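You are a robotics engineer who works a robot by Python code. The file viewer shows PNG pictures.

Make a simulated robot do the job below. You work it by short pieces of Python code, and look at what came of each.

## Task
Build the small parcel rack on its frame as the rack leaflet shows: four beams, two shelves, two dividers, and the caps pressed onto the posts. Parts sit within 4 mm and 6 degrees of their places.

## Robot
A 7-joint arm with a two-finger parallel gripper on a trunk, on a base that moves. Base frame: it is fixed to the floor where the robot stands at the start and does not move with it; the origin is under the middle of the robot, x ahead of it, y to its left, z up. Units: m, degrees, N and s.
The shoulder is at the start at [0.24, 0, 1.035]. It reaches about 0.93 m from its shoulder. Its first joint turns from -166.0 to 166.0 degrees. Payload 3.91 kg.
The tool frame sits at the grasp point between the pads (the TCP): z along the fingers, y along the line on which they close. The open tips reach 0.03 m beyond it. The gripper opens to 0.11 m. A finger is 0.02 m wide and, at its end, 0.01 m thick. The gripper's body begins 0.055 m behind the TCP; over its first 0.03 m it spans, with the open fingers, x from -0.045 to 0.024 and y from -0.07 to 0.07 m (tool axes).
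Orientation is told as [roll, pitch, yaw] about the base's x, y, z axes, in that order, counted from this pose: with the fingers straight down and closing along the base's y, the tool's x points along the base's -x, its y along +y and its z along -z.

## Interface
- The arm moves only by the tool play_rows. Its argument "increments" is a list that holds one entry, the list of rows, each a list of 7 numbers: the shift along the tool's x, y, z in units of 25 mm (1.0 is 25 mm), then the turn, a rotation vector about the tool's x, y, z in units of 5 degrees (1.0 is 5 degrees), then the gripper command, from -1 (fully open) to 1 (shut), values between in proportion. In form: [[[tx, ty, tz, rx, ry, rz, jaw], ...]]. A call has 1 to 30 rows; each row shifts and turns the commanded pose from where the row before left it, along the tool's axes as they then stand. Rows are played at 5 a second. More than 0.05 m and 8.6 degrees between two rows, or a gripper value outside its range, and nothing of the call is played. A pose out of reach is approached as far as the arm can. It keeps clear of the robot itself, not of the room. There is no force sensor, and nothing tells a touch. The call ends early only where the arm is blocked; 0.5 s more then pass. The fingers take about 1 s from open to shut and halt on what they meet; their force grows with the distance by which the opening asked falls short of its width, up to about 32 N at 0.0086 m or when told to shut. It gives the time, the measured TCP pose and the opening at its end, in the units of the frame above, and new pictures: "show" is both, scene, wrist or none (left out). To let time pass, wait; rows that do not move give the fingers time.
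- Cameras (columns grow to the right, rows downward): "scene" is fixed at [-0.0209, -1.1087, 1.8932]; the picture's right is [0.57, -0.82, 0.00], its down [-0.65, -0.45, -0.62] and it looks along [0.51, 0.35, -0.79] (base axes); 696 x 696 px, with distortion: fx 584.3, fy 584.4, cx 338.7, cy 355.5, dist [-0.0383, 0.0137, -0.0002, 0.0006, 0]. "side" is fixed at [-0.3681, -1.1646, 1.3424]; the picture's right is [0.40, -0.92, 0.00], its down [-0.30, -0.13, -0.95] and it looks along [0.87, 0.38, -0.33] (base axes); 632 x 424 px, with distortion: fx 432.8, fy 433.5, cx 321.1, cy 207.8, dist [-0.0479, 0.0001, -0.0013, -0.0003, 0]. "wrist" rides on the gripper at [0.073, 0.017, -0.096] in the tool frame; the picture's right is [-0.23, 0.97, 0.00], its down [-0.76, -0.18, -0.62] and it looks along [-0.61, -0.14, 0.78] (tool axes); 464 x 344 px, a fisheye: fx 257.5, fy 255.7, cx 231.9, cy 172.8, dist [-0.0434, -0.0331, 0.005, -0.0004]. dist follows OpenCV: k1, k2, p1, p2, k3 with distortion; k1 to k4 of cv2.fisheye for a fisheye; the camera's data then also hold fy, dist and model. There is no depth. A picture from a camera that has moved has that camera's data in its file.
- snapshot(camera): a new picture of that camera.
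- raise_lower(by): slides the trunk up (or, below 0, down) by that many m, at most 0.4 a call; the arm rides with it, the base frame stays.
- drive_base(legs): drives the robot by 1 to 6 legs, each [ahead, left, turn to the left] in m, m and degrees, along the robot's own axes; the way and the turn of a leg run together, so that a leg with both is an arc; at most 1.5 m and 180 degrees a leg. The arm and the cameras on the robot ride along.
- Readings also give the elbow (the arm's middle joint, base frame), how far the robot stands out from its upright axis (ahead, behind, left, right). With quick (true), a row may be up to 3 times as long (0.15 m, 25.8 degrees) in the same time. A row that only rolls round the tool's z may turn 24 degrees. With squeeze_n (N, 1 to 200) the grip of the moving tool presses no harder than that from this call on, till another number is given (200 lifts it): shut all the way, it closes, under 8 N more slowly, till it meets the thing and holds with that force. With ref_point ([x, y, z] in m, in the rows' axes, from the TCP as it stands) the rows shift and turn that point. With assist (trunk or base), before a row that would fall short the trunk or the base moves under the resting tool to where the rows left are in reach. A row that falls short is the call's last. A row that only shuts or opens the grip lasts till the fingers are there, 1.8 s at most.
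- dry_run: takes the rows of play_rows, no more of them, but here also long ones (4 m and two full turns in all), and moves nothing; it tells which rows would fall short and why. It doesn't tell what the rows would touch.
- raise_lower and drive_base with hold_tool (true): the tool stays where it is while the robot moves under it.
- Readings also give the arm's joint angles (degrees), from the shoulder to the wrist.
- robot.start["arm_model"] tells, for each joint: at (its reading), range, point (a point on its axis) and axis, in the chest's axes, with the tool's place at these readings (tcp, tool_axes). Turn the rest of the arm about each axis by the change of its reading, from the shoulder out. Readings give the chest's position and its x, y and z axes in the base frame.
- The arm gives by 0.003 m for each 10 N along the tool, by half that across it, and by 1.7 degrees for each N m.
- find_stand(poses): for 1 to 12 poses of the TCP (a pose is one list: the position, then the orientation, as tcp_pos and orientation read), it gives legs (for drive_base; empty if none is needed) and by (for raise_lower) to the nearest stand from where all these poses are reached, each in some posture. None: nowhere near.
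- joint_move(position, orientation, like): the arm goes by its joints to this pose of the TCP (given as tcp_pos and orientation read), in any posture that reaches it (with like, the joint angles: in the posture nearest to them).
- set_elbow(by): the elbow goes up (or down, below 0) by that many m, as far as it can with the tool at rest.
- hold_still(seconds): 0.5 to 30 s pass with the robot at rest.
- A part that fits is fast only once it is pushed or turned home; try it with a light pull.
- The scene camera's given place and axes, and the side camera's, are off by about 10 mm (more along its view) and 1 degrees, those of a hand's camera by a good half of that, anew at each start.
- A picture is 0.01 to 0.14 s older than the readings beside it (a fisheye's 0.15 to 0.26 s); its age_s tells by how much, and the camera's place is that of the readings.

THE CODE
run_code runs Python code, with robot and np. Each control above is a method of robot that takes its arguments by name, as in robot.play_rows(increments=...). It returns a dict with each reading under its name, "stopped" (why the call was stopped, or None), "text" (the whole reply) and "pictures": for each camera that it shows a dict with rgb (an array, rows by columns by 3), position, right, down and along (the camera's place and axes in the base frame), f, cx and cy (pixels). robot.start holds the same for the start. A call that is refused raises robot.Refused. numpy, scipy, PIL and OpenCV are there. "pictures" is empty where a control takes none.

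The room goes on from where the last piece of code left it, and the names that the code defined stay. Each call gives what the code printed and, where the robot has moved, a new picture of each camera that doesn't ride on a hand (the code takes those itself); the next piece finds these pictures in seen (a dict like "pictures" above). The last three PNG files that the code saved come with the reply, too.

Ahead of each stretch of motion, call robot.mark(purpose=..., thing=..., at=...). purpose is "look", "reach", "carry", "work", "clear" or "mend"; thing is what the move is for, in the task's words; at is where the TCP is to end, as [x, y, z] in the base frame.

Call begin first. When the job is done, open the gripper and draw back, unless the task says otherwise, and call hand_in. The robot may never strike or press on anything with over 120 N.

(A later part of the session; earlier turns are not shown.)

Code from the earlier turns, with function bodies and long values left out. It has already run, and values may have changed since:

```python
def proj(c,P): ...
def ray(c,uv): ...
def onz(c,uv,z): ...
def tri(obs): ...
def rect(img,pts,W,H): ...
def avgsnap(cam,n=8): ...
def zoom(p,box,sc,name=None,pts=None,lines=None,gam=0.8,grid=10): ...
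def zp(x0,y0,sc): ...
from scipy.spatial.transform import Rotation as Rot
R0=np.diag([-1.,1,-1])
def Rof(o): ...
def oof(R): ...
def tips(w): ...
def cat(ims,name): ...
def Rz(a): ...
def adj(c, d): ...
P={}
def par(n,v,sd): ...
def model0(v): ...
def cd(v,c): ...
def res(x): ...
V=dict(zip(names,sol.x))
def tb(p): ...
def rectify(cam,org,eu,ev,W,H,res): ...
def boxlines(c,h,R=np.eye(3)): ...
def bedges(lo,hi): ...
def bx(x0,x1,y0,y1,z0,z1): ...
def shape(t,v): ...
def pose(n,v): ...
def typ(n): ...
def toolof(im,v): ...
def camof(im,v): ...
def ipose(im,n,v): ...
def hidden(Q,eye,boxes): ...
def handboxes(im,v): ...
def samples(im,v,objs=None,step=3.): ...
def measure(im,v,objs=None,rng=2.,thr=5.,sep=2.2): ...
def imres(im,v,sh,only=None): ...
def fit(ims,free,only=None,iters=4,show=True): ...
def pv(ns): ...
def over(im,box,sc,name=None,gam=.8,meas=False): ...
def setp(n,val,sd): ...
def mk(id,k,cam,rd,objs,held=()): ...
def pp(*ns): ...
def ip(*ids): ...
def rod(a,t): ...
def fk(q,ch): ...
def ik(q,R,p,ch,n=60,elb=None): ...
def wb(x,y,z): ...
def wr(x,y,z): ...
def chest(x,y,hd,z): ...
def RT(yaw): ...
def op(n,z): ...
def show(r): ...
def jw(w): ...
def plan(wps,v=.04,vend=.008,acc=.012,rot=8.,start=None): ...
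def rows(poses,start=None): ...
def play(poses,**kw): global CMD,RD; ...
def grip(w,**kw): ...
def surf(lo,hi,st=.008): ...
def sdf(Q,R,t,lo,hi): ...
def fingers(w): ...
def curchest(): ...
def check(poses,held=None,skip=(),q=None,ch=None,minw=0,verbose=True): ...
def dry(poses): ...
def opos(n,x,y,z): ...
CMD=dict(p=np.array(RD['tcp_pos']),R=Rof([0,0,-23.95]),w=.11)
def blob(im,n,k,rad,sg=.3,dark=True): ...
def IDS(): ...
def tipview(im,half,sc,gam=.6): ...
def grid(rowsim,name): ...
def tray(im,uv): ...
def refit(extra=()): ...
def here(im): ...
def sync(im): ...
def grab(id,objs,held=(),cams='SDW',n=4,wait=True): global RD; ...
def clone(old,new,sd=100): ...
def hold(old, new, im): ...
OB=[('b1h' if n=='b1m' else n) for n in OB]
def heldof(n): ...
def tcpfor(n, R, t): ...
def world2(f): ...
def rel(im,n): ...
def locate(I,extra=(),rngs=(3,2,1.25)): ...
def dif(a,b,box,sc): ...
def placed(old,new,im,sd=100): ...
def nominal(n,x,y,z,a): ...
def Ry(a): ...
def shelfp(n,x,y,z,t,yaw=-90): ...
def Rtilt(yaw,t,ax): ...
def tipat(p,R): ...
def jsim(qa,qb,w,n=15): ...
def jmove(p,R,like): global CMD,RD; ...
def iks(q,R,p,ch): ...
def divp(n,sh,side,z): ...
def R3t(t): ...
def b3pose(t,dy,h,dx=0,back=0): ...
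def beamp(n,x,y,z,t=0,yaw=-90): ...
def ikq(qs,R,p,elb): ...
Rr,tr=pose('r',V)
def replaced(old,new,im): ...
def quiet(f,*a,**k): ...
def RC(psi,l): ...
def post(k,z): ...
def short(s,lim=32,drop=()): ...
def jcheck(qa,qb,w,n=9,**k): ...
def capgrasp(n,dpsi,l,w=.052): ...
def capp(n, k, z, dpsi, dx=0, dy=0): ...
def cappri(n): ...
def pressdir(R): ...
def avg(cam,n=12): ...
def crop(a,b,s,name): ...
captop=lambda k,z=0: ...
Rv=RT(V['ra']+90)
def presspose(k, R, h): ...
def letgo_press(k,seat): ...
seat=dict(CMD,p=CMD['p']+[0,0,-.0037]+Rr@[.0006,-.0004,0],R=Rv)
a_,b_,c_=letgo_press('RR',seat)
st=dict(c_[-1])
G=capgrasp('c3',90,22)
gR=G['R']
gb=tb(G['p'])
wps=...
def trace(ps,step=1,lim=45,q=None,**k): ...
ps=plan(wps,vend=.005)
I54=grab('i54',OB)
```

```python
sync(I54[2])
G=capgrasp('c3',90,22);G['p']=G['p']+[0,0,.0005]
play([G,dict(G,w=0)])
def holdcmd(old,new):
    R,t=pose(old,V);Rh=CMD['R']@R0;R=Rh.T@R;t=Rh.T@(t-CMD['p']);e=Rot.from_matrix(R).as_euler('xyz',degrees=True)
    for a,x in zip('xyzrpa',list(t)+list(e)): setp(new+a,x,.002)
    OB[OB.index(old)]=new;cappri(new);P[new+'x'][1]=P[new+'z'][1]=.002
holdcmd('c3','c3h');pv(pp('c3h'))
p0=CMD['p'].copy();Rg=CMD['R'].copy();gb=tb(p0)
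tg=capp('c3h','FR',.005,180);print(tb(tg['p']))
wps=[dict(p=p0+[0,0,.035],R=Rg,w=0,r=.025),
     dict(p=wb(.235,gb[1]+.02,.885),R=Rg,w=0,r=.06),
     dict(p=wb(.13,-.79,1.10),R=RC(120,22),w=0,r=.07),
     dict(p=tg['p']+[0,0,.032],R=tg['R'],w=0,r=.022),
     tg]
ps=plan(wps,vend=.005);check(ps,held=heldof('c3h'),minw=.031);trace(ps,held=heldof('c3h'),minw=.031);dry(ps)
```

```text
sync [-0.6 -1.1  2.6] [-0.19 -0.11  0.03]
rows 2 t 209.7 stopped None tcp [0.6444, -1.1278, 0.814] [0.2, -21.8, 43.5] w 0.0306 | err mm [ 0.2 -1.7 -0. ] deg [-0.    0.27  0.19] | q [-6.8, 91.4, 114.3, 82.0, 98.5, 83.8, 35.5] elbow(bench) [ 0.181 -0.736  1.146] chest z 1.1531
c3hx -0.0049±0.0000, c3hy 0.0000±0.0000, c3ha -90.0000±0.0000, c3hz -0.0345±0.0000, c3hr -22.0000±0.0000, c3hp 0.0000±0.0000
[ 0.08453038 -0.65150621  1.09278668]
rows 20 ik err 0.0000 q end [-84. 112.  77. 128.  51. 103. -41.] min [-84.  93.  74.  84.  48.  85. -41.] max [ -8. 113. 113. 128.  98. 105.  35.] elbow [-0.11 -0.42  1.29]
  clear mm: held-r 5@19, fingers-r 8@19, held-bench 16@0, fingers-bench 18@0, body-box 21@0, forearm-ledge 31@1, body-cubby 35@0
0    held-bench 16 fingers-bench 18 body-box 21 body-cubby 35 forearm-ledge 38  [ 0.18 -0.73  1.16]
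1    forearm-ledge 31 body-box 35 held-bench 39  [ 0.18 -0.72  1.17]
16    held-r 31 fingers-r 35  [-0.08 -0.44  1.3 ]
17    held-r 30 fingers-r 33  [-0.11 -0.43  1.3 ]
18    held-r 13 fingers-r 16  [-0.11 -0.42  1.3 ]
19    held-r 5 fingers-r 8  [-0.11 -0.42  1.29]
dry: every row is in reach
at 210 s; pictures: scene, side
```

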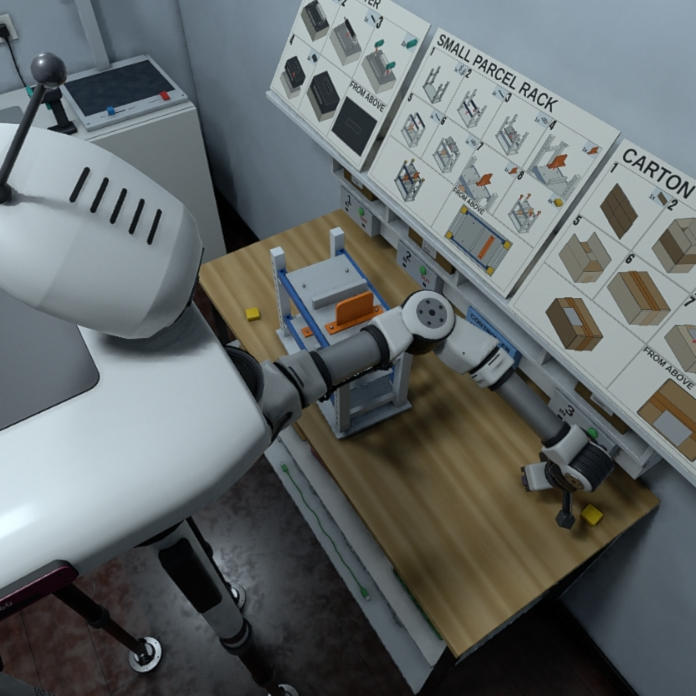

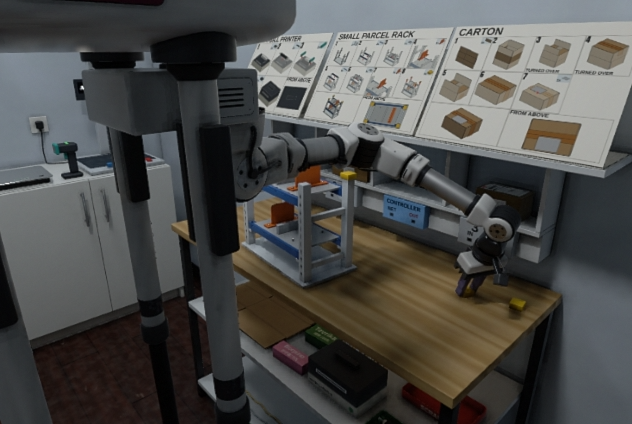

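```python
robot.mark(purpose='carry',thing='cap for the front right post',at=[float(x) for x in capp('c3h','FR',-.01,180)['p']])
play(ps)
I55=grab('i55',OB,held=('c3h',))
locate(I55,pp('c3h'),rngs=(4,3,2,1.25))
rel(I55[0],'c3h')
over(I55[2],(132,30,332,230),4,'w.png');over(I55[1],(270,130,370,210),9,'d.png');over(I55[0],(310,290,430,380),8,'s.png')
```

```text
rows 20 t 214.2 stopped None tcp [0.5434, -0.7324, 1.0921] [0.3, -21.9, 150.8] w 0.0305 | err mm [-0.  -1.2 -0.7] deg [-0.29  0.05  0.16] | q [-83.5, 111.3, 77.5, 128.2, 51.2, 102.6, -41.6] elbow(bench) [-0.112 -0.421  1.294] chest z 1.1556
mount [ 0.072   0.0156 -0.0976] [-2.284e-01  9.736e-01  2.000e-04] [-0.6071 -0.1426  0.7817]
n 1299 rms 0.58
i55_0 0.0015±0.0002, i55_1 0.0001±0.0002, i55_2 0.0002±0.0001, i55_3 -0.0639±0.0537, i55_4 -0.0424±0.0693, i55_5 0.0395±0.0544, c3hx -0.0030±0.0002, c3hy 0.0002±0.0001, c3ha -90.0552±0.2676, c3hz -0.0344±0.0004, c3hr -22.5606±0.3260, c3hp -0.0037±0.2829
true-cmd [ 1.5 -1.2 -0.4] [-0.36  0.01  0.09]
c3h in rack frame mm [ -69.7 -150.5  279.1] rpy [-0.73  0.33 90.04]
at 215 s; pictures: scene, side, w.png, d.png, s.png
```

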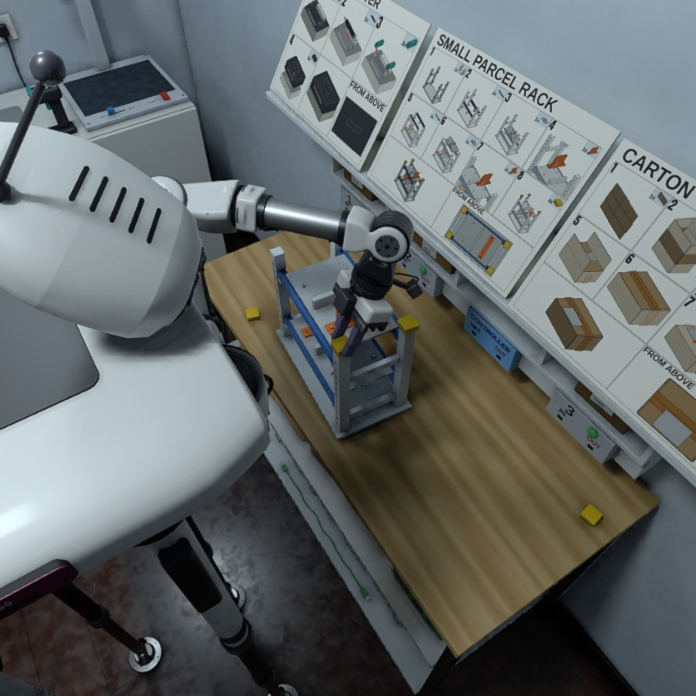

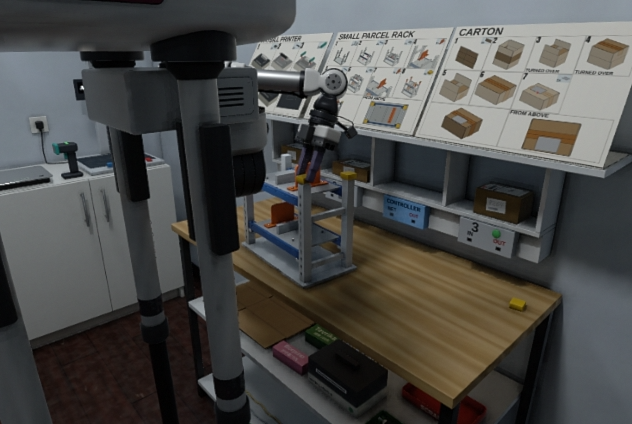

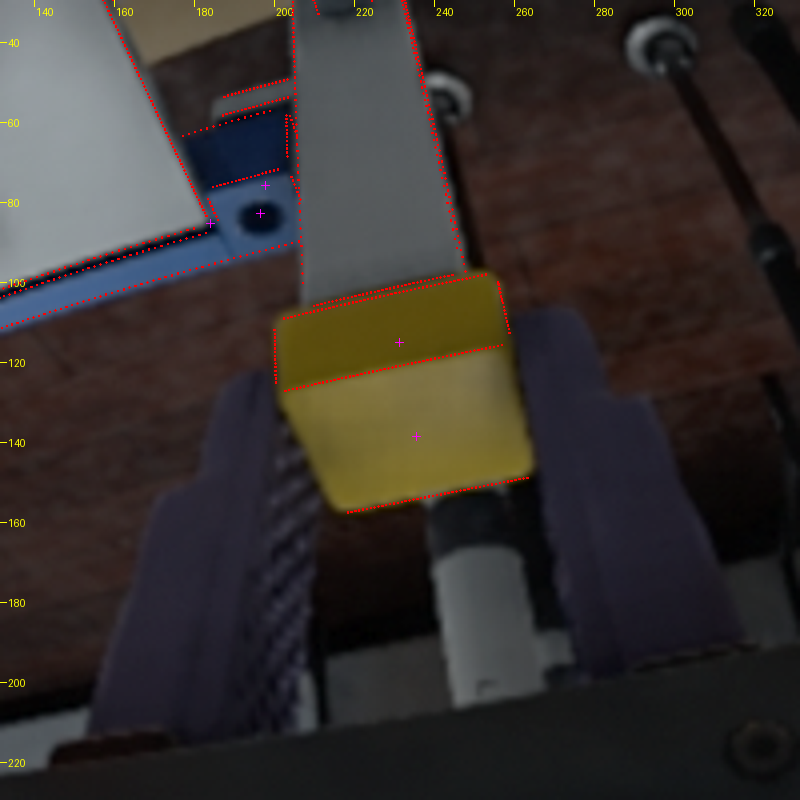

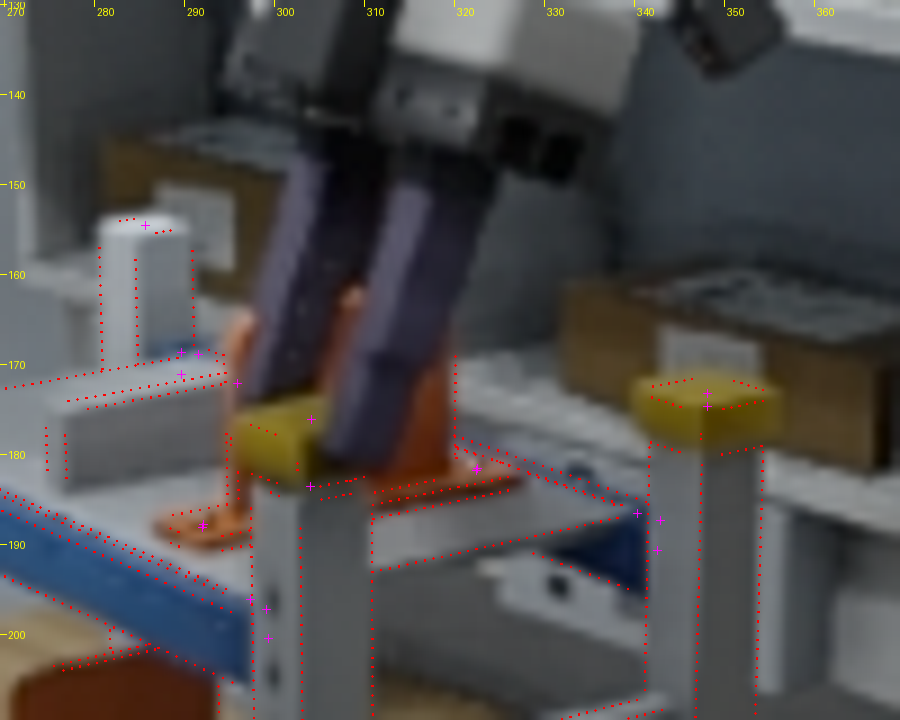

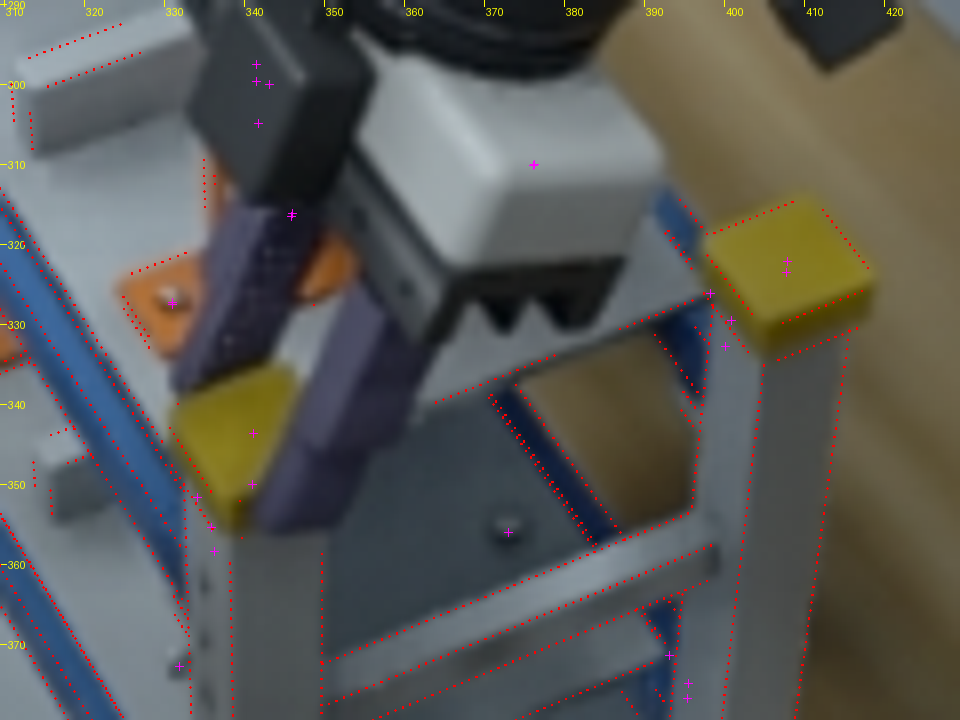

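```python
sync(I55[0])
ps=plan([dict(capp('c3h','FR',.0015,180),r=.001),capp('c3h','FR',-.010,180)],v=.005,vend=.002,acc=.002)
print(len(ps));play(ps)
I56=grab('i56',OB,held=('c3h',))
locate(I56,pp('c3h'))
rel(I56[0],'c3h')
over(I56[2],(132,30,332,230),4,'w.png');over(I56[1],(270,130,370,210),9,'d.png')
seat=dict(CMD)
a_,b_,c_=letgo_press('FR',seat)
G=capgrasp('c4',0,18);G['p']=G['p']+[0,0,.0005];gR=G['R'];gb=tb(G['p']);print(gb)
st=dict(c_[-1])
wps=[dict(p=st['p']+[0,0,.022],R=st['R'],w=.0,r=.02),
     dict(p=wb(.14,-.81,1.09),R=RC(95,16),w=.052,r=.06),
     dict(p=wb(.26,gb[1]+.02,.885),R=gR,w=.052,r=.06),
     dict(G,p=G['p']+[0,0,.04],r=.025),
     G]
ps=plan(wps,start=st,vend=.005);q=check(a_+b_+c_+ps,skip=('c2p',));trace(b_+c_+ps);dry(ps)
```

```text
sync [ 1.5 -1.2 -0.4] [-0.36  0.01  0.09]
5
rows 5 t 215.9 stopped None tcp [0.5445, -0.7305, 1.0782] [-0.2, -22.8, 150.8] w 0.0305 | err mm [-0.9  1.6  1.3] deg [ 0.26  0.13 -0.09] | q [-82.9, 110.7, 79.9, 128.8, 52.8, 101.9, -41.9] elbow(bench) [-0.105 -0.419  1.292] chest z 1.1557
mount [ 0.0722  0.0158 -0.0969] [-2.253e-01  9.743e-01 -6.000e-04] [-0.6073 -0.14    0.7821]
n 1263 rms 0.58
i56_0 0.0001±0.0001, i56_1 -0.0007±0.0001, i56_2 -0.0000±0.0001, i56_3 -0.0731±0.0529, i56_4 -0.0197±0.0655, i56_5 0.1364±0.0544, c3hx -0.0030±0.0002, c3hy 0.0002±0.0001, c3ha -90.0219±0.2632, c3hz -0.0345±0.0004, c3hr -22.6713±0.3329, c3hp -0.0383±0.2809
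true-cmd [-0.8  0.8  1.3] [0.19 0.11 0.05]
c3h in rack frame mm [ -71.  -149.4  264.9] rpy [ 8.000e-02 -1.600e-01  9.007e+01]
[ 0.37167671 -1.08155942  0.81476091]
rows 41 ik err 0.0000 q end [ -1.  86. 108.  74. 108.  71.  92.] min [-84.  86.  75.  74.  49.  71. -42.] max [ -1. 113. 108. 130. 108. 104.  92.] elbow [ 0.18 -0.77  1.12]
  clear mm: fingers-r -10@9, fingers-bench 3@40, fingers-c4 10@39, body-box 28@39, fingers-b4p 31@9, fingers-sRp 31@1, forearm-ledge 32@37, wrist-ledge 39@37, body-cubby 39@38
0    fingers-r 10 fingers-sRp 38 fingers-b4p 38  [-0.11 -0.42  1.29]
1    fingers-r 11  [-0.11 -0.42  1.29]
2    fingers-r 14  [-0.12 -0.42  1.3 ]
3    fingers-r 9  [-0.12 -0.42  1.3 ]
4    fingers-r 4  [-0.11 -0.42  1.29]
5    fingers-r -2 fingers-b4p 39  [-0.11 -0.42  1.29]
6    fingers-r -7 fingers-b4p 34 fingers-sRp 40  [-0.11 -0.42  1.29]
7    fingers-r -10 fingers-b4p 31 fingers-sRp 37  [-0.11 -0.42  1.29]
8    fingers-r -10 fingers-b4p 31 fingers-sRp 37  [-0.11 -0.42  1.29]
9    fingers-r -10 fingers-b4p 31 fingers-sRp 37  [-0.11 -0.42  1.29]
10    fingers-r -3 fingers-b4p 38  [-0.11 -0.42  1.29]
11    fingers-r 5  [-0.11 -0.42  1.29]
12    fingers-r 21  [-0.11 -0.43  1.3 ]
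13    fingers-r 25  [-0.09 -0.43  1.3 ]
14    fingers-r 26  [-0.07 -0.44  1.3 ]
15    fingers-r 31  [-0.04 -0.45  1.3 ]
35    forearm-ledge 32 fingers-c4 39 wrist-ledge 39  [ 0.18 -0.75  1.15]
36    fingers-c4 20 body-box 30 fingers-bench 30 forearm-ledge 36 body-cubby 39  [ 0.18 -0.77  1.14]
37    fingers-c4 10 fingers-bench 11 body-box 28  [ 0.18 -0.77  1.12]
38    fingers-bench 3 fingers-c4 10 body-box 28  [ 0.18 -0.77  1.12]
dry: every row is in reach
at 216 s; pictures: scene, side, w.png, d.png
```

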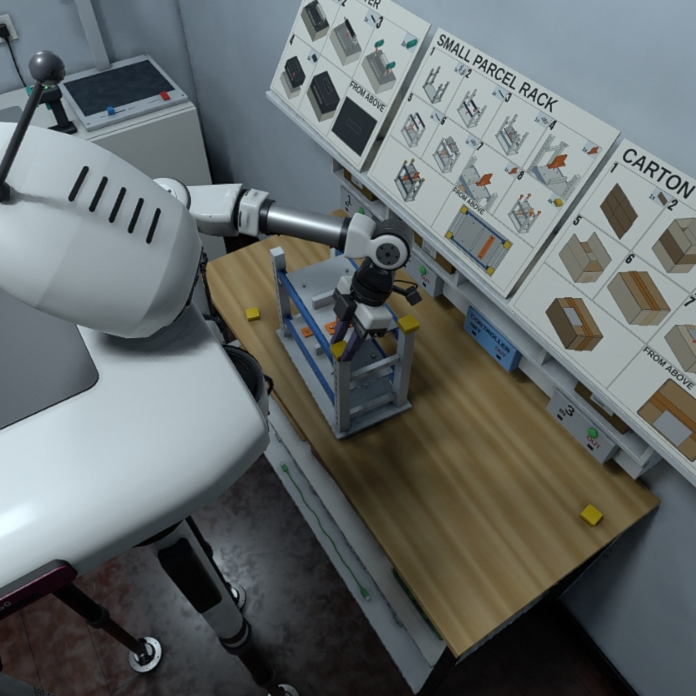

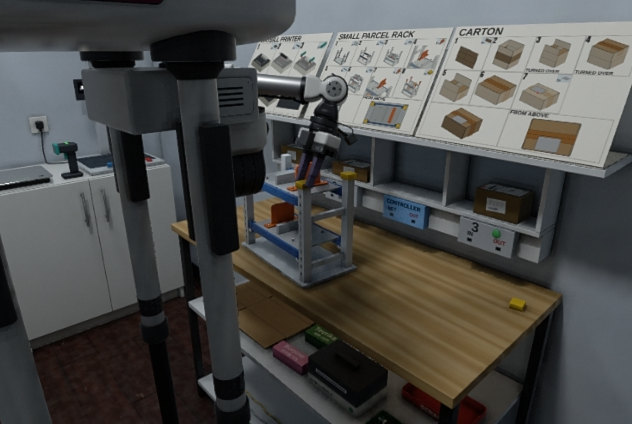

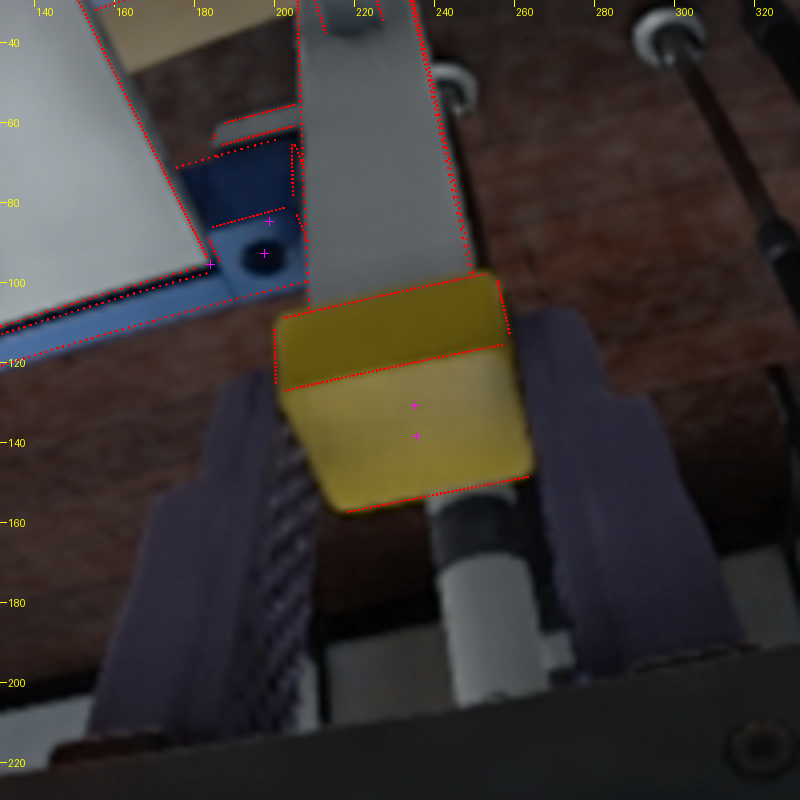

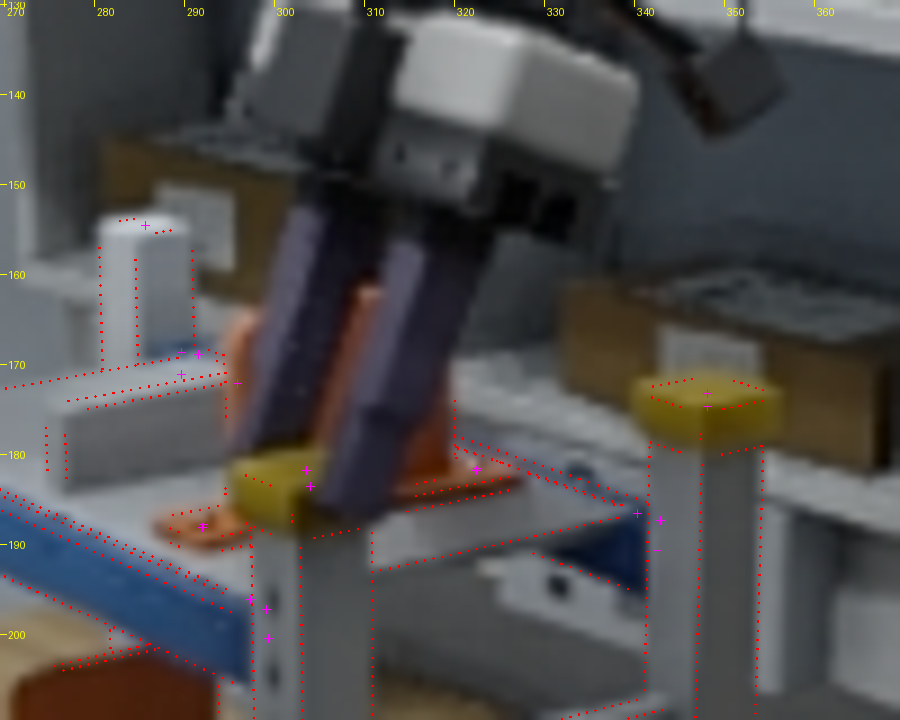

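```python
sync(I56[0])
seat=capp('c3h','FR',-.0097,180)
a_,b_,c_=letgo_press('FR',seat)
def capdone(old,new,k):
    OB[OB.index(old)]=new
    for a,x,s_ in zip('xyzrpa',list(post(k,.2642))+[0,0,V['ra']],(.002,.002,.003,1,1,2)): setp(new+a,x,s_)
play(a_)
capdone('c3h','c3p','FR')
robot.mark(purpose='work',thing='cap for the front right post',at=[float(x) for x in presspose('FR',seat['R'],0)['p']])
play(b_+c_[:5])
I57=grab('i57',OB,wait=False,n=3)
locate(I57[:2],pp('c3p'));rel(I57[0],'c3p')
over(I57[1],(270,130,370,210),9,'d.png')
wps[0]=dict(p=c_[-1]['p']+[0,0,.022],R=seat['R'],w=.0,r=.02)
ps=plan(wps,start=c_[-1],vend=.005)
robot.mark(purpose='reach',thing='cap for the front left post',at=[float(x) for x in G['p']])
play(c_[-2:]+ps)
I58=grab('i58',OB)
locate(I58,['c4x','c4y','c4a']+pp('c3p'));rel(I58[0],'c3p')
over(I58[2],(0,0,464,344),2,'w.png');over(I58[1],(290,100,550,330),4,'d2.png')
```

```text
sync [-0.8  0.8  1.3] [0.19 0.11 0.05]
rows 2 t 217.4 stopped None tcp [0.546, -0.7309, 1.0744] [-0.2, -22.8, 150.8] w 0.0436 | err mm [ 0.6  1.2 -2.9] deg [ 0.25  0.01 -0.07] | q [-82.7, 110.5, 80.4, 128.7, 53.2, 101.7, -41.9] elbow(bench) [-0.104 -0.421  1.287] chest z 1.1555
rows 9 t 220.3 stopped None tcp [0.5393, -0.7283, 1.0909] [-0.5, -22.4, 151.0] w 0.0003 | err mm [ 1.7 -0.4 14.9] deg [ 0.3  -0.47  0.02] | q [-83.9, 111.4, 78.0, 129.0, 51.4, 102.8, -41.9] elbow(bench) [-0.112 -0.422  1.292] chest z 1.1561
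t: 220.3
tcp_pos: [0.5393, -0.7283, 1.0909]
orientation: [-0.5, -22.4, 151.0]
grip_width: 0.0003
joint angles: [-83.9, 111.4, 78.0, 129.0, 51.4, 102.8, -41.9]
elbow: [0.4562, -0.4424, 1.2917]
joints allow a turn about the tool's z of: [220.0, -10.0]
trunk travel left (down, up): [-0.67, 0.012]
robot x, y, heading: [0.0401, -0.6194, -23.4]
stands out: [0.64, 0.34, 0.404, 0.34]
chest position: [0.1679, -0.6727, 1.1561]
chest axes: [[0.9173, -0.3982, 0.0022], [0.3982, 0.9173, 0.0001], [-0.002, 0.0007, 1.0]]
mount [ 0.0725  0.0168 -0.0969] [-0.2278  0.9737 -0.0019] [-0.6079 -0.1407  0.7815]
n 875 rms 0.51
i57_0 0.0000±0.0010, i57_1 0.0000±0.0010, i57_2 0.0000±0.0010, i57_3 0.0000±0.1200, i57_4 0.0000±0.1200, i57_5 0.0000±0.1200, c3px 0.5367±0.0007, c3py -0.7271±0.0006, c3pa -29.0681±1.6889, c3pz 1.0448±0.0006, c3pr 0.3144±0.9472, c3pp 0.0269±0.9549
true-cmd [ 1.7 -0.4 14.9] [ 0.3  -0.47  0.02]
c3p in rack frame mm [ -69.4 -149.6  264.6] rpy [0.31 0.03 0.18]
rows 29 t 226.5 stopped None tcp [0.6326, -1.2406, 0.8114] [0.1, -18.1, -15.1] w 0.0524 | err mm [-0.  -0.  -3.4] deg [ 0.07 -0.12 -0.22] | q [-1.1, 85.8, 108.2, 74.3, 108.3, 70.0, 91.5] elbow(bench) [ 0.18  -0.775  1.12 ] chest z 1.1582
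mount [ 0.0733  0.0189 -0.0975] [-0.2282  0.9736  0.0014] [-0.6064 -0.1432  0.7822]
n 787 rms 0.52
i58_0 -0.0003±0.0007, i58_1 0.0004±0.0008, i58_2 -0.0003±0.0005, i58_3 0.0038±0.1195, i58_4 0.0104±0.1194, i58_5 -0.0002±0.1200, c4x 0.6397±0.0005, c4y -1.2426±0.0008, c4a -14.4967±0.9860, c3px 0.5360±0.0006, c3py -0.7271±0.0005, c3pa -28.4434±1.2989, c3pz 1.0451±0.0007, c3pr 0.0491±0.9646, c3pp -0.2019±0.9183
true-cmd [-0.4  0.4 -3.6] [ 0.07 -0.11 -0.22]
c3p in rack frame mm [ -69.9 -149.9  264.8] rpy [ 0.05 -0.2   0.8 ]
at 227 s; pictures: scene, side, d.png, w.png, d2.png
```

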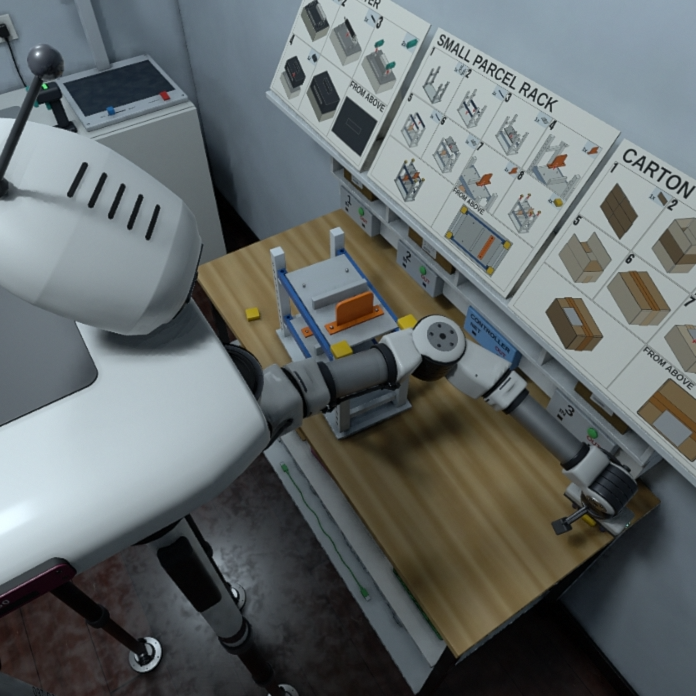

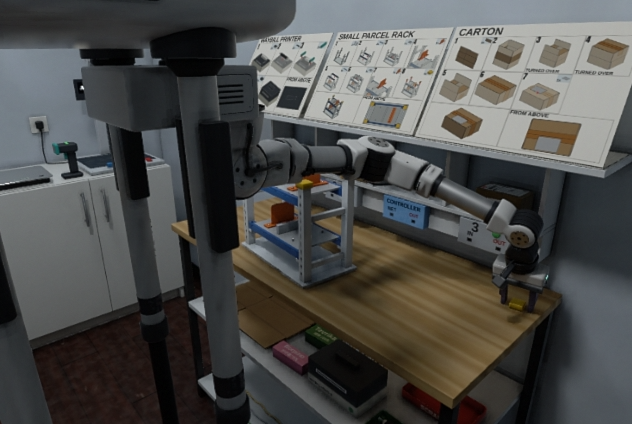

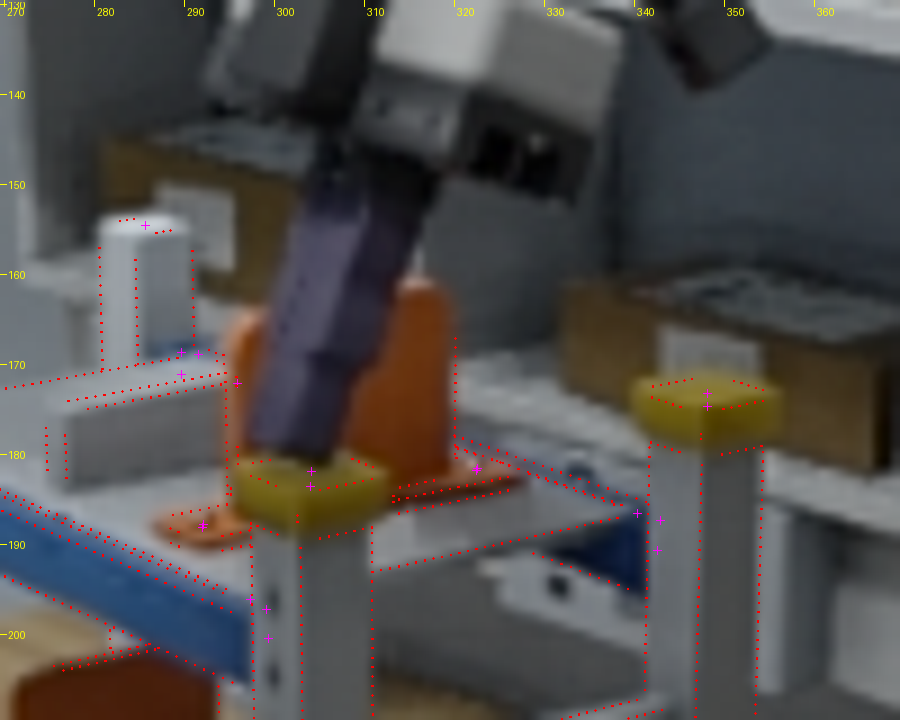

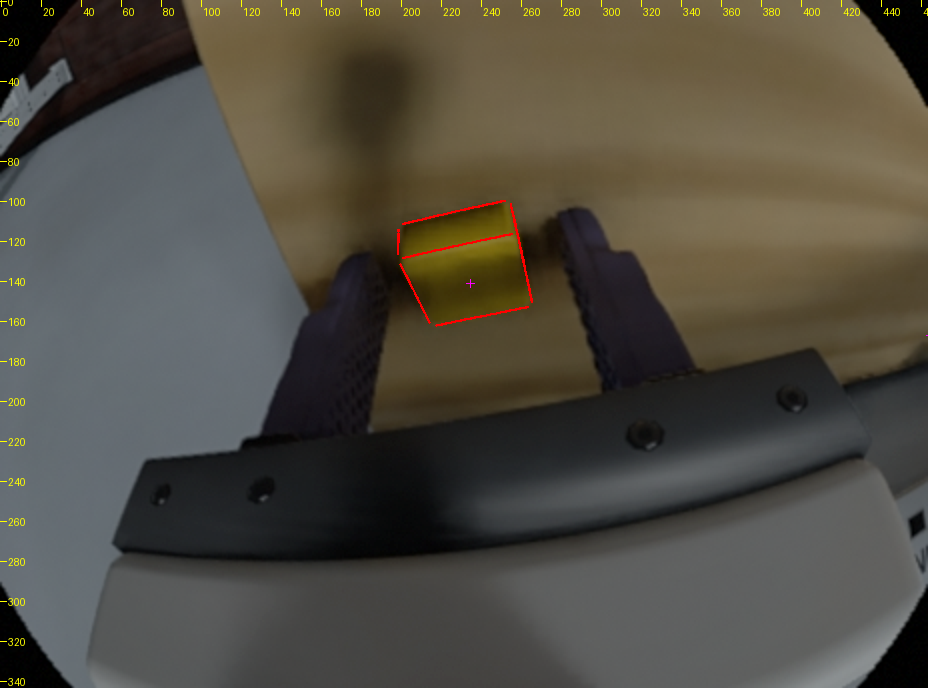

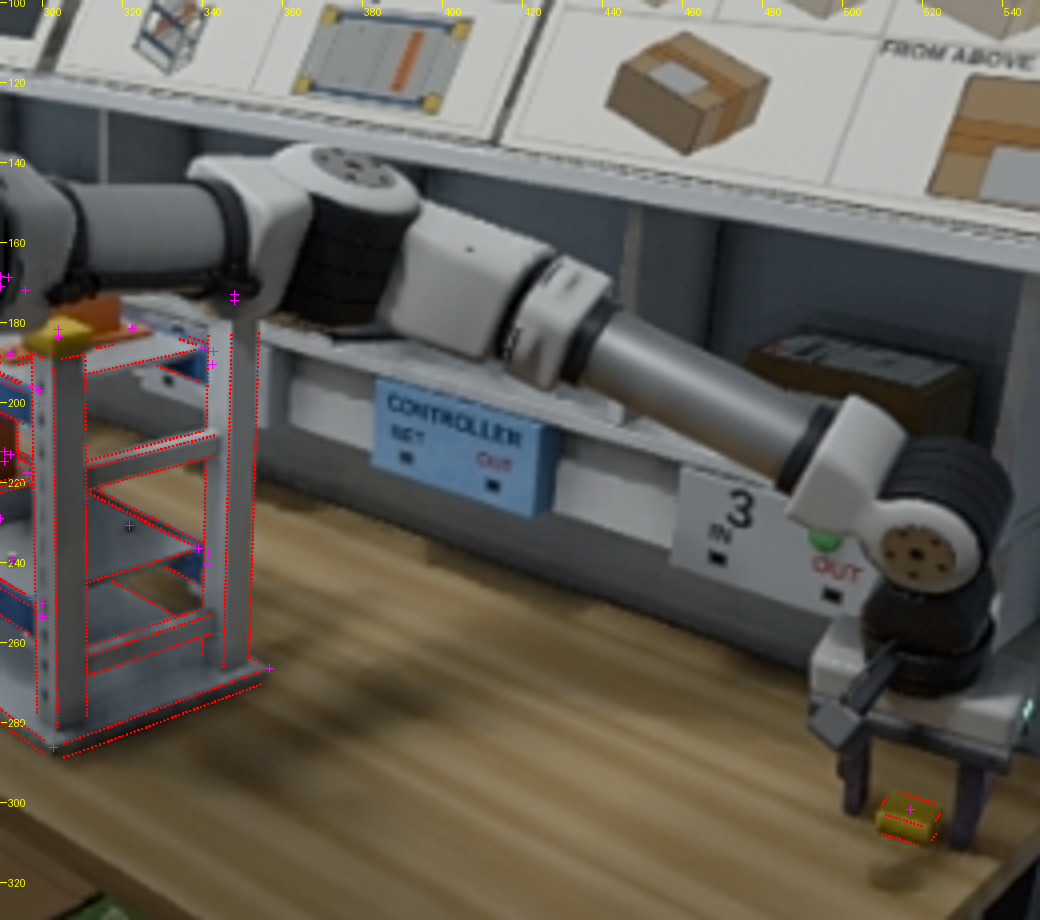

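```python
sync(I58[2])
G=capgrasp('c4',0,18)
play([G,dict(G,w=0)])
holdcmd('c4','c4h');pv(pp('c4h'))
p0=CMD['p'].copy();Rg=CMD['R'].copy();gb=tb(p0)
tg=capp('c4h','FL',.005,90);print(tb(tg['p']))
wps=[dict(p=p0+[0,0,.035],R=Rg,w=0,r=.025),
     dict(p=wb(.26,gb[1]+.02,.885),R=Rg,w=0,r=.06),
     dict(p=wb(.19,-.80,1.145),R=RC(55,16),w=0,r=.09),
     dict(p=wb(.14,-.50,1.15),R=tg['R'],w=0,r=.06),
     dict(p=tg['p']+[0,0,.035],R=tg['R'],w=0,r=.022),
     tg]
ps=plan(wps,vend=.005);check(ps,held=heldof('c4h'),minw=.031);trace(ps,held=heldof('c4h'),minw=.031);dry(ps)
```

```text
sync [-0.4  0.4 -3.6] [ 0.07 -0.11 -0.22]
rows 2 t 228.0 stopped None tcp [0.6331, -1.241, 0.8158] [0.1, -18.1, -14.6] w 0.0306 | err mm [ 0.1 -0.1  1.5] deg [ 0.07 -0.12 -0.07] | q [-1.3, 86.6, 107.4, 74.9, 107.8, 71.1, 91.2] elbow(bench) [ 0.177 -0.77   1.118] chest z 1.1493
c4hx -0.0039±0.0000, c4hy 0.0000±0.0000, c4ha 0.0000±0.0000, c4hz -0.0345±0.0000, c4hr 0.0000±0.0000, c4hp 18.0000±0.0000
[ 0.10396051 -0.35927496  1.09300286]
rows 27 ik err 0.0000 q end [-108.  102.   77.  114.   91.   97.   90.] min [-108.   88.   67.   76.   68.   72.   33.] max [ -2. 114. 106. 126. 107. 106.  91.] elbow [-0.26 -0.41  1.23]
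  clear mm: held-r 5@26, fingers-r 8@26, held-bench 17@0, fingers-bench 19@0, body-box 29@0, forearm-ledge 34@1, held-d1p 35@18, fingers-d1p 39@18
0    held-bench 17 fingers-bench 19 body-box 29  [ 0.18 -0.77  1.13]
1    forearm-ledge 34 held-bench 39  [ 0.18 -0.76  1.14]
18    held-d1p 35 fingers-d1p 39  [-0.14 -0.42  1.3 ]
19    held-d1p 39  [-0.17 -0.42  1.3 ]
24    held-r 33 fingers-r 35  [-0.26 -0.41  1.25]
25    held-r 13 fingers-r 16  [-0.26 -0.41  1.24]
26    held-r 5 fingers-r 8  [-0.26 -0.41  1.23]
dry: every row is in reach
at 228 s; pictures: scene, side
```

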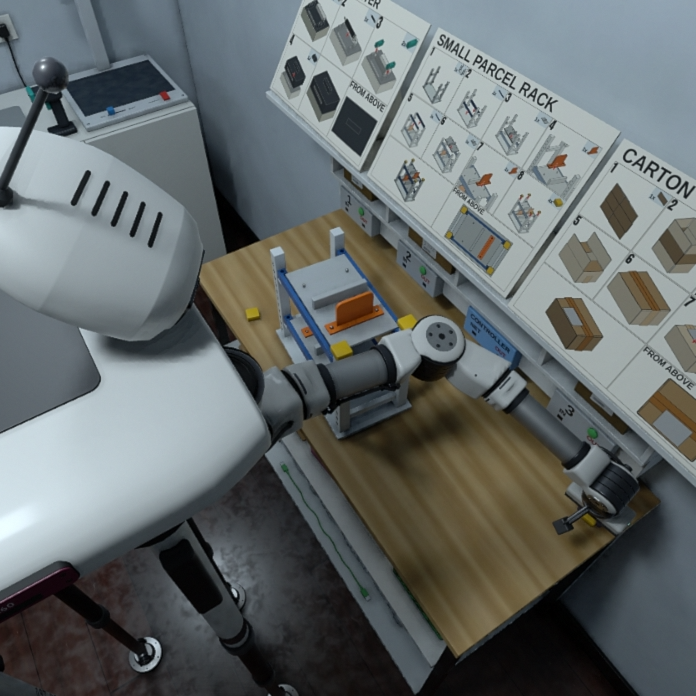

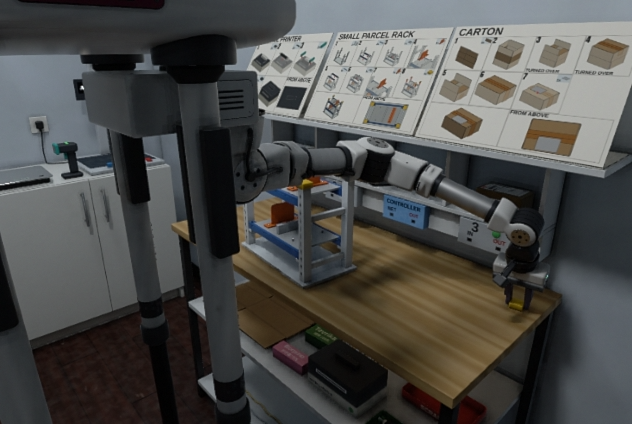

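```python
tg=capp('c4h','FL',.007,90);wps[-1]=tg
ps=plan(wps,vend=.005)
robot.mark(purpose='carry',thing='cap for the front left post',at=[float(x) for x in capp('c4h','FL',-.01,90)['p']])
play(ps)
I59=grab('i59',OB,held=('c4h',))
locate(I59,pp('c4h'),rngs=(4,3,2,1.25))
rel(I59[0],'c4h')
over(I59[2],(100,0,364,230),4,'w.png');over(I59[0],(240,200,430,380),5,'s.png')
```

```text
rows 27 t 233.9 stopped None tcp [0.6762, -0.4725, 1.0965] [-0.2, -18.0, 60.7] w 0.0305 | err mm [-2.9 -0.8  1.5] deg [-0.09 -0.17 -0.12] | q [-108.6, 102.6, 76.5, 114.5, 91.0, 97.1, 89.6] elbow(bench) [-0.262 -0.408  1.238] chest z 1.1529
mount [ 0.071   0.0163 -0.0969] [-0.2263  0.9741 -0.002 ] [-0.6061 -0.1393  0.7831]
n 1201 rms 0.59
i59_0 0.0001±0.0002, i59_1 -0.0004±0.0002, i59_2 -0.0007±0.0002, i59_3 0.1544±0.0540, i59_4 -0.0132±0.0734, i59_5 0.1901±0.0646, c4hx -0.0022±0.0003, c4hy 0.0002±0.0001, c4ha 0.1011±0.2701, c4hz -0.0372±0.0005, c4hr -0.0856±0.2800, c4hp 18.1924±0.3905
true-cmd [-2.7 -1.   0.7] [ 0.06 -0.18  0.07]
c4h in rack frame mm [-71.9 150.2 279.5] rpy [-2.400e-01  5.000e-02  9.017e+01]
at 234 s; pictures: scene, side, w.png, s.png
```

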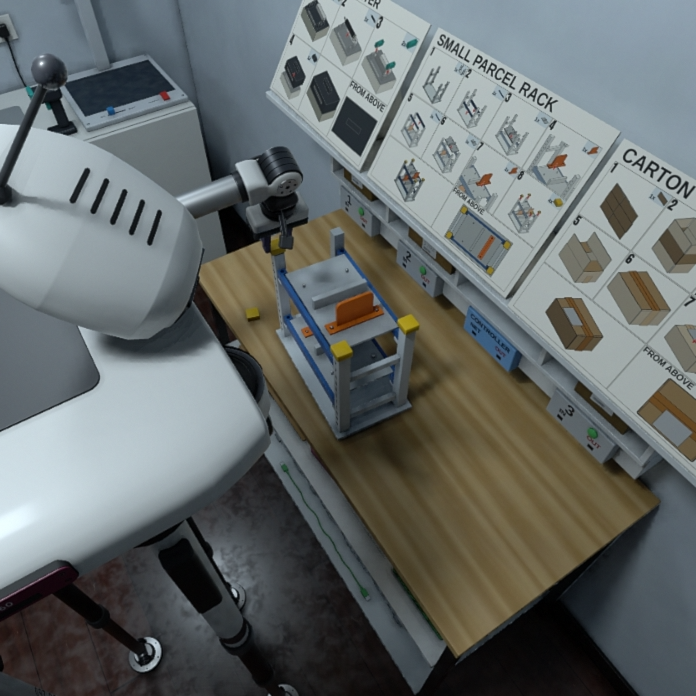

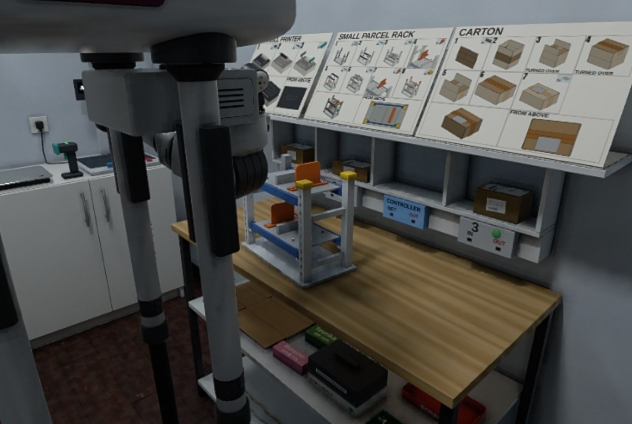

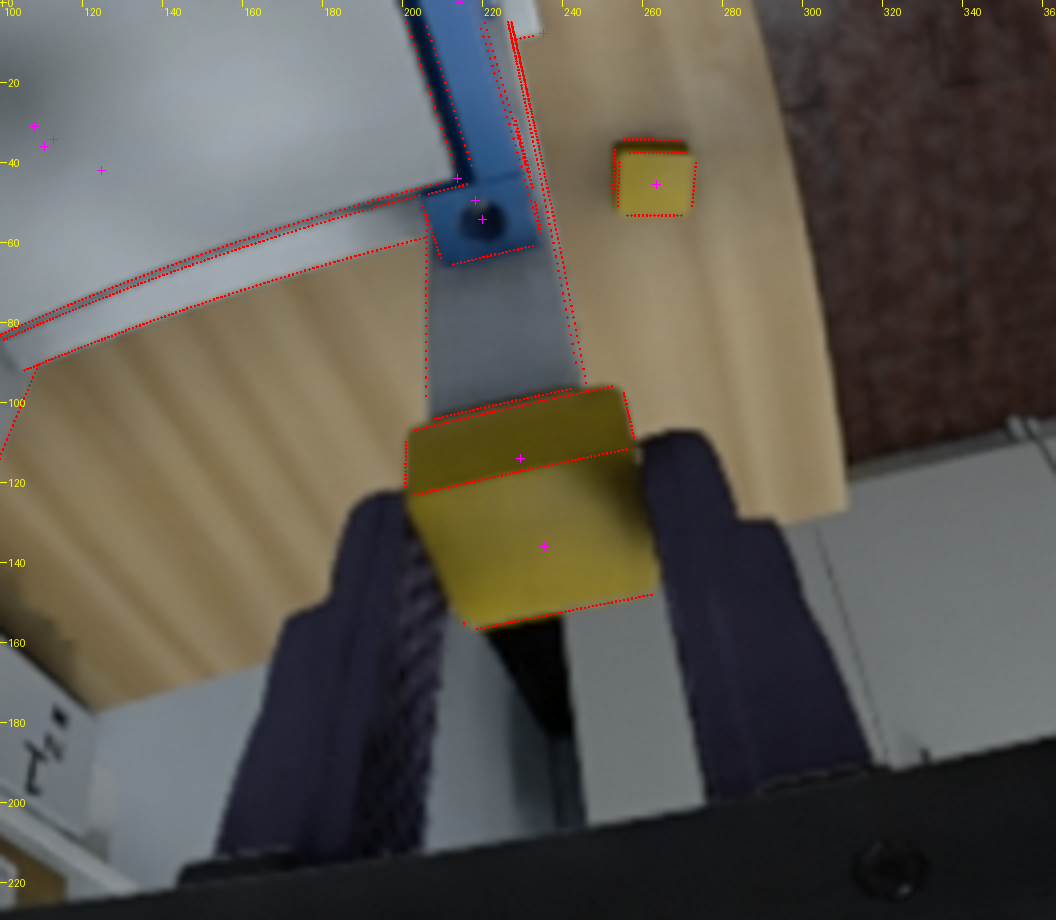

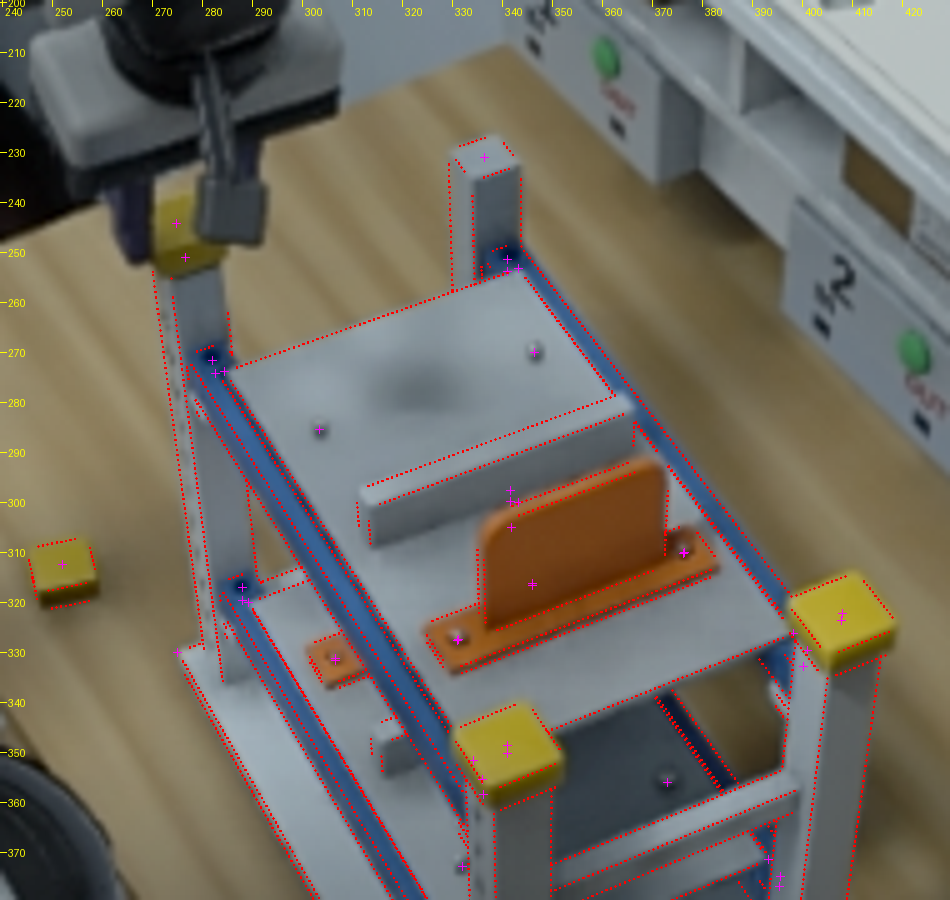

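```python
sync(I59[0])
ps=plan([dict(capp('c4h','FL',.0025,90),r=.001),capp('c4h','FL',-.0097,90)],v=.005,vend=.002,acc=.002)
print(len(ps));play(ps)
I60=grab('i60',OB,held=('c4h',))
locate(I60,pp('c4h')+['c1x','c1y','c1a'])
rel(I60[0],'c4h')
over(I60[2],(132,0,332,200),4,'w.png');over(I60[0],(240,200,330,330),7,'s.png')
seat=dict(CMD)
a_,b_,c_=letgo_press('FL',seat)
G=capgrasp('c1',180,-22);G['p']=G['p']+[0,0,.001];gR=G['R'];gb=tb(G['p']);print(gb,tb(seat['p']))
st=dict(c_[-1])
wps=[dict(p=st['p']+[0,0,.022],R=st['R'],w=.0,r=.02),
     dict(p=wb(.075,-.235,1.09),R=RC(95,0),w=.052,r=.05),
     dict(G,p=G['p']+[0,0,.09]+Rr@[0,.01,0],r=.04),
     G]
ps=plan(wps,start=st,vend=.005);q=check(a_+b_+c_+ps,skip=('c2p',));trace(ps);dry(ps)
```

```text
sync [-2.7 -1.   0.7] [ 0.06 -0.18  0.07]
5
rows 5 t 235.6 stopped None tcp [0.6776, -0.4725, 1.0828] [0.3, -18.4, 60.7] w 0.0305 | err mm [-0.5  1.6  2.5] deg [0.26 0.04 0.13] | q [-108.2, 101.9, 78.3, 115.1, 92.6, 96.4, 88.8] elbow(bench) [-0.262 -0.405  1.235] chest z 1.1529
mount [ 0.0724  0.017  -0.0961] [-0.2271  0.9739 -0.0018] [-0.6065 -0.14    0.7827]
n 1256 rms 0.58
i60_0 0.0002±0.0002, i60_1 -0.0006±0.0002, i60_2 -0.0009±0.0002, i60_3 0.1858±0.0658, i60_4 -0.0129±0.0821, i60_5 0.0894±0.0659, c4hx -0.0021±0.0003, c4hy 0.0002±0.0001, c4ha 0.0656±0.2767, c4hz -0.0373±0.0005, c4hr -0.0676±0.2827, c4hp 18.1265±0.4049, c1x 0.6865±0.0004, c1y -0.3529±0.0004, c1a -39.1714±1.5507
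true-cmd [-0.3  0.8  1.5] [0.45 0.03 0.22]
c4h in rack frame mm [-70.7 150.7 265.5] rpy [ 0.28 -0.44 90.19]
[ 0.05466043 -0.24536716  0.81454473] [ 0.10397171 -0.36189273  1.0802764 ]
rows 30 ik err 0.0000 q end [-118.   70.   92.   87.   93.   73.   49.] min [-118.   70.   76.   84.   82.   73.   47.] max [-106.  103.   92.  115.   94.  100.   91.] elbow [-0.31 -0.44  1.03]
  clear mm: fingers-r -9@9, fingers-bench 3@29, fingers-c1 9@28, fingers-b4p 34@9, body-r 36@23
0    fingers-r 21  [-0.26 -0.41  1.24]
1    fingers-r 26  [-0.26 -0.41  1.24]
2    fingers-r 38  [-0.26 -0.41  1.24]
9    body-r 36  [-0.29 -0.4   1.13]
10    body-r 37  [-0.3  -0.41  1.11]
13    fingers-c1 19 fingers-bench 30  [-0.31 -0.43  1.04]
14    fingers-c1 9 fingers-bench 11  [-0.31 -0.43  1.04]
15    fingers-bench 3 fingers-c1 10  [-0.31 -0.44  1.03]
dry: every row is in reach
at 236 s; pictures: scene, side, w.png, s.png
```

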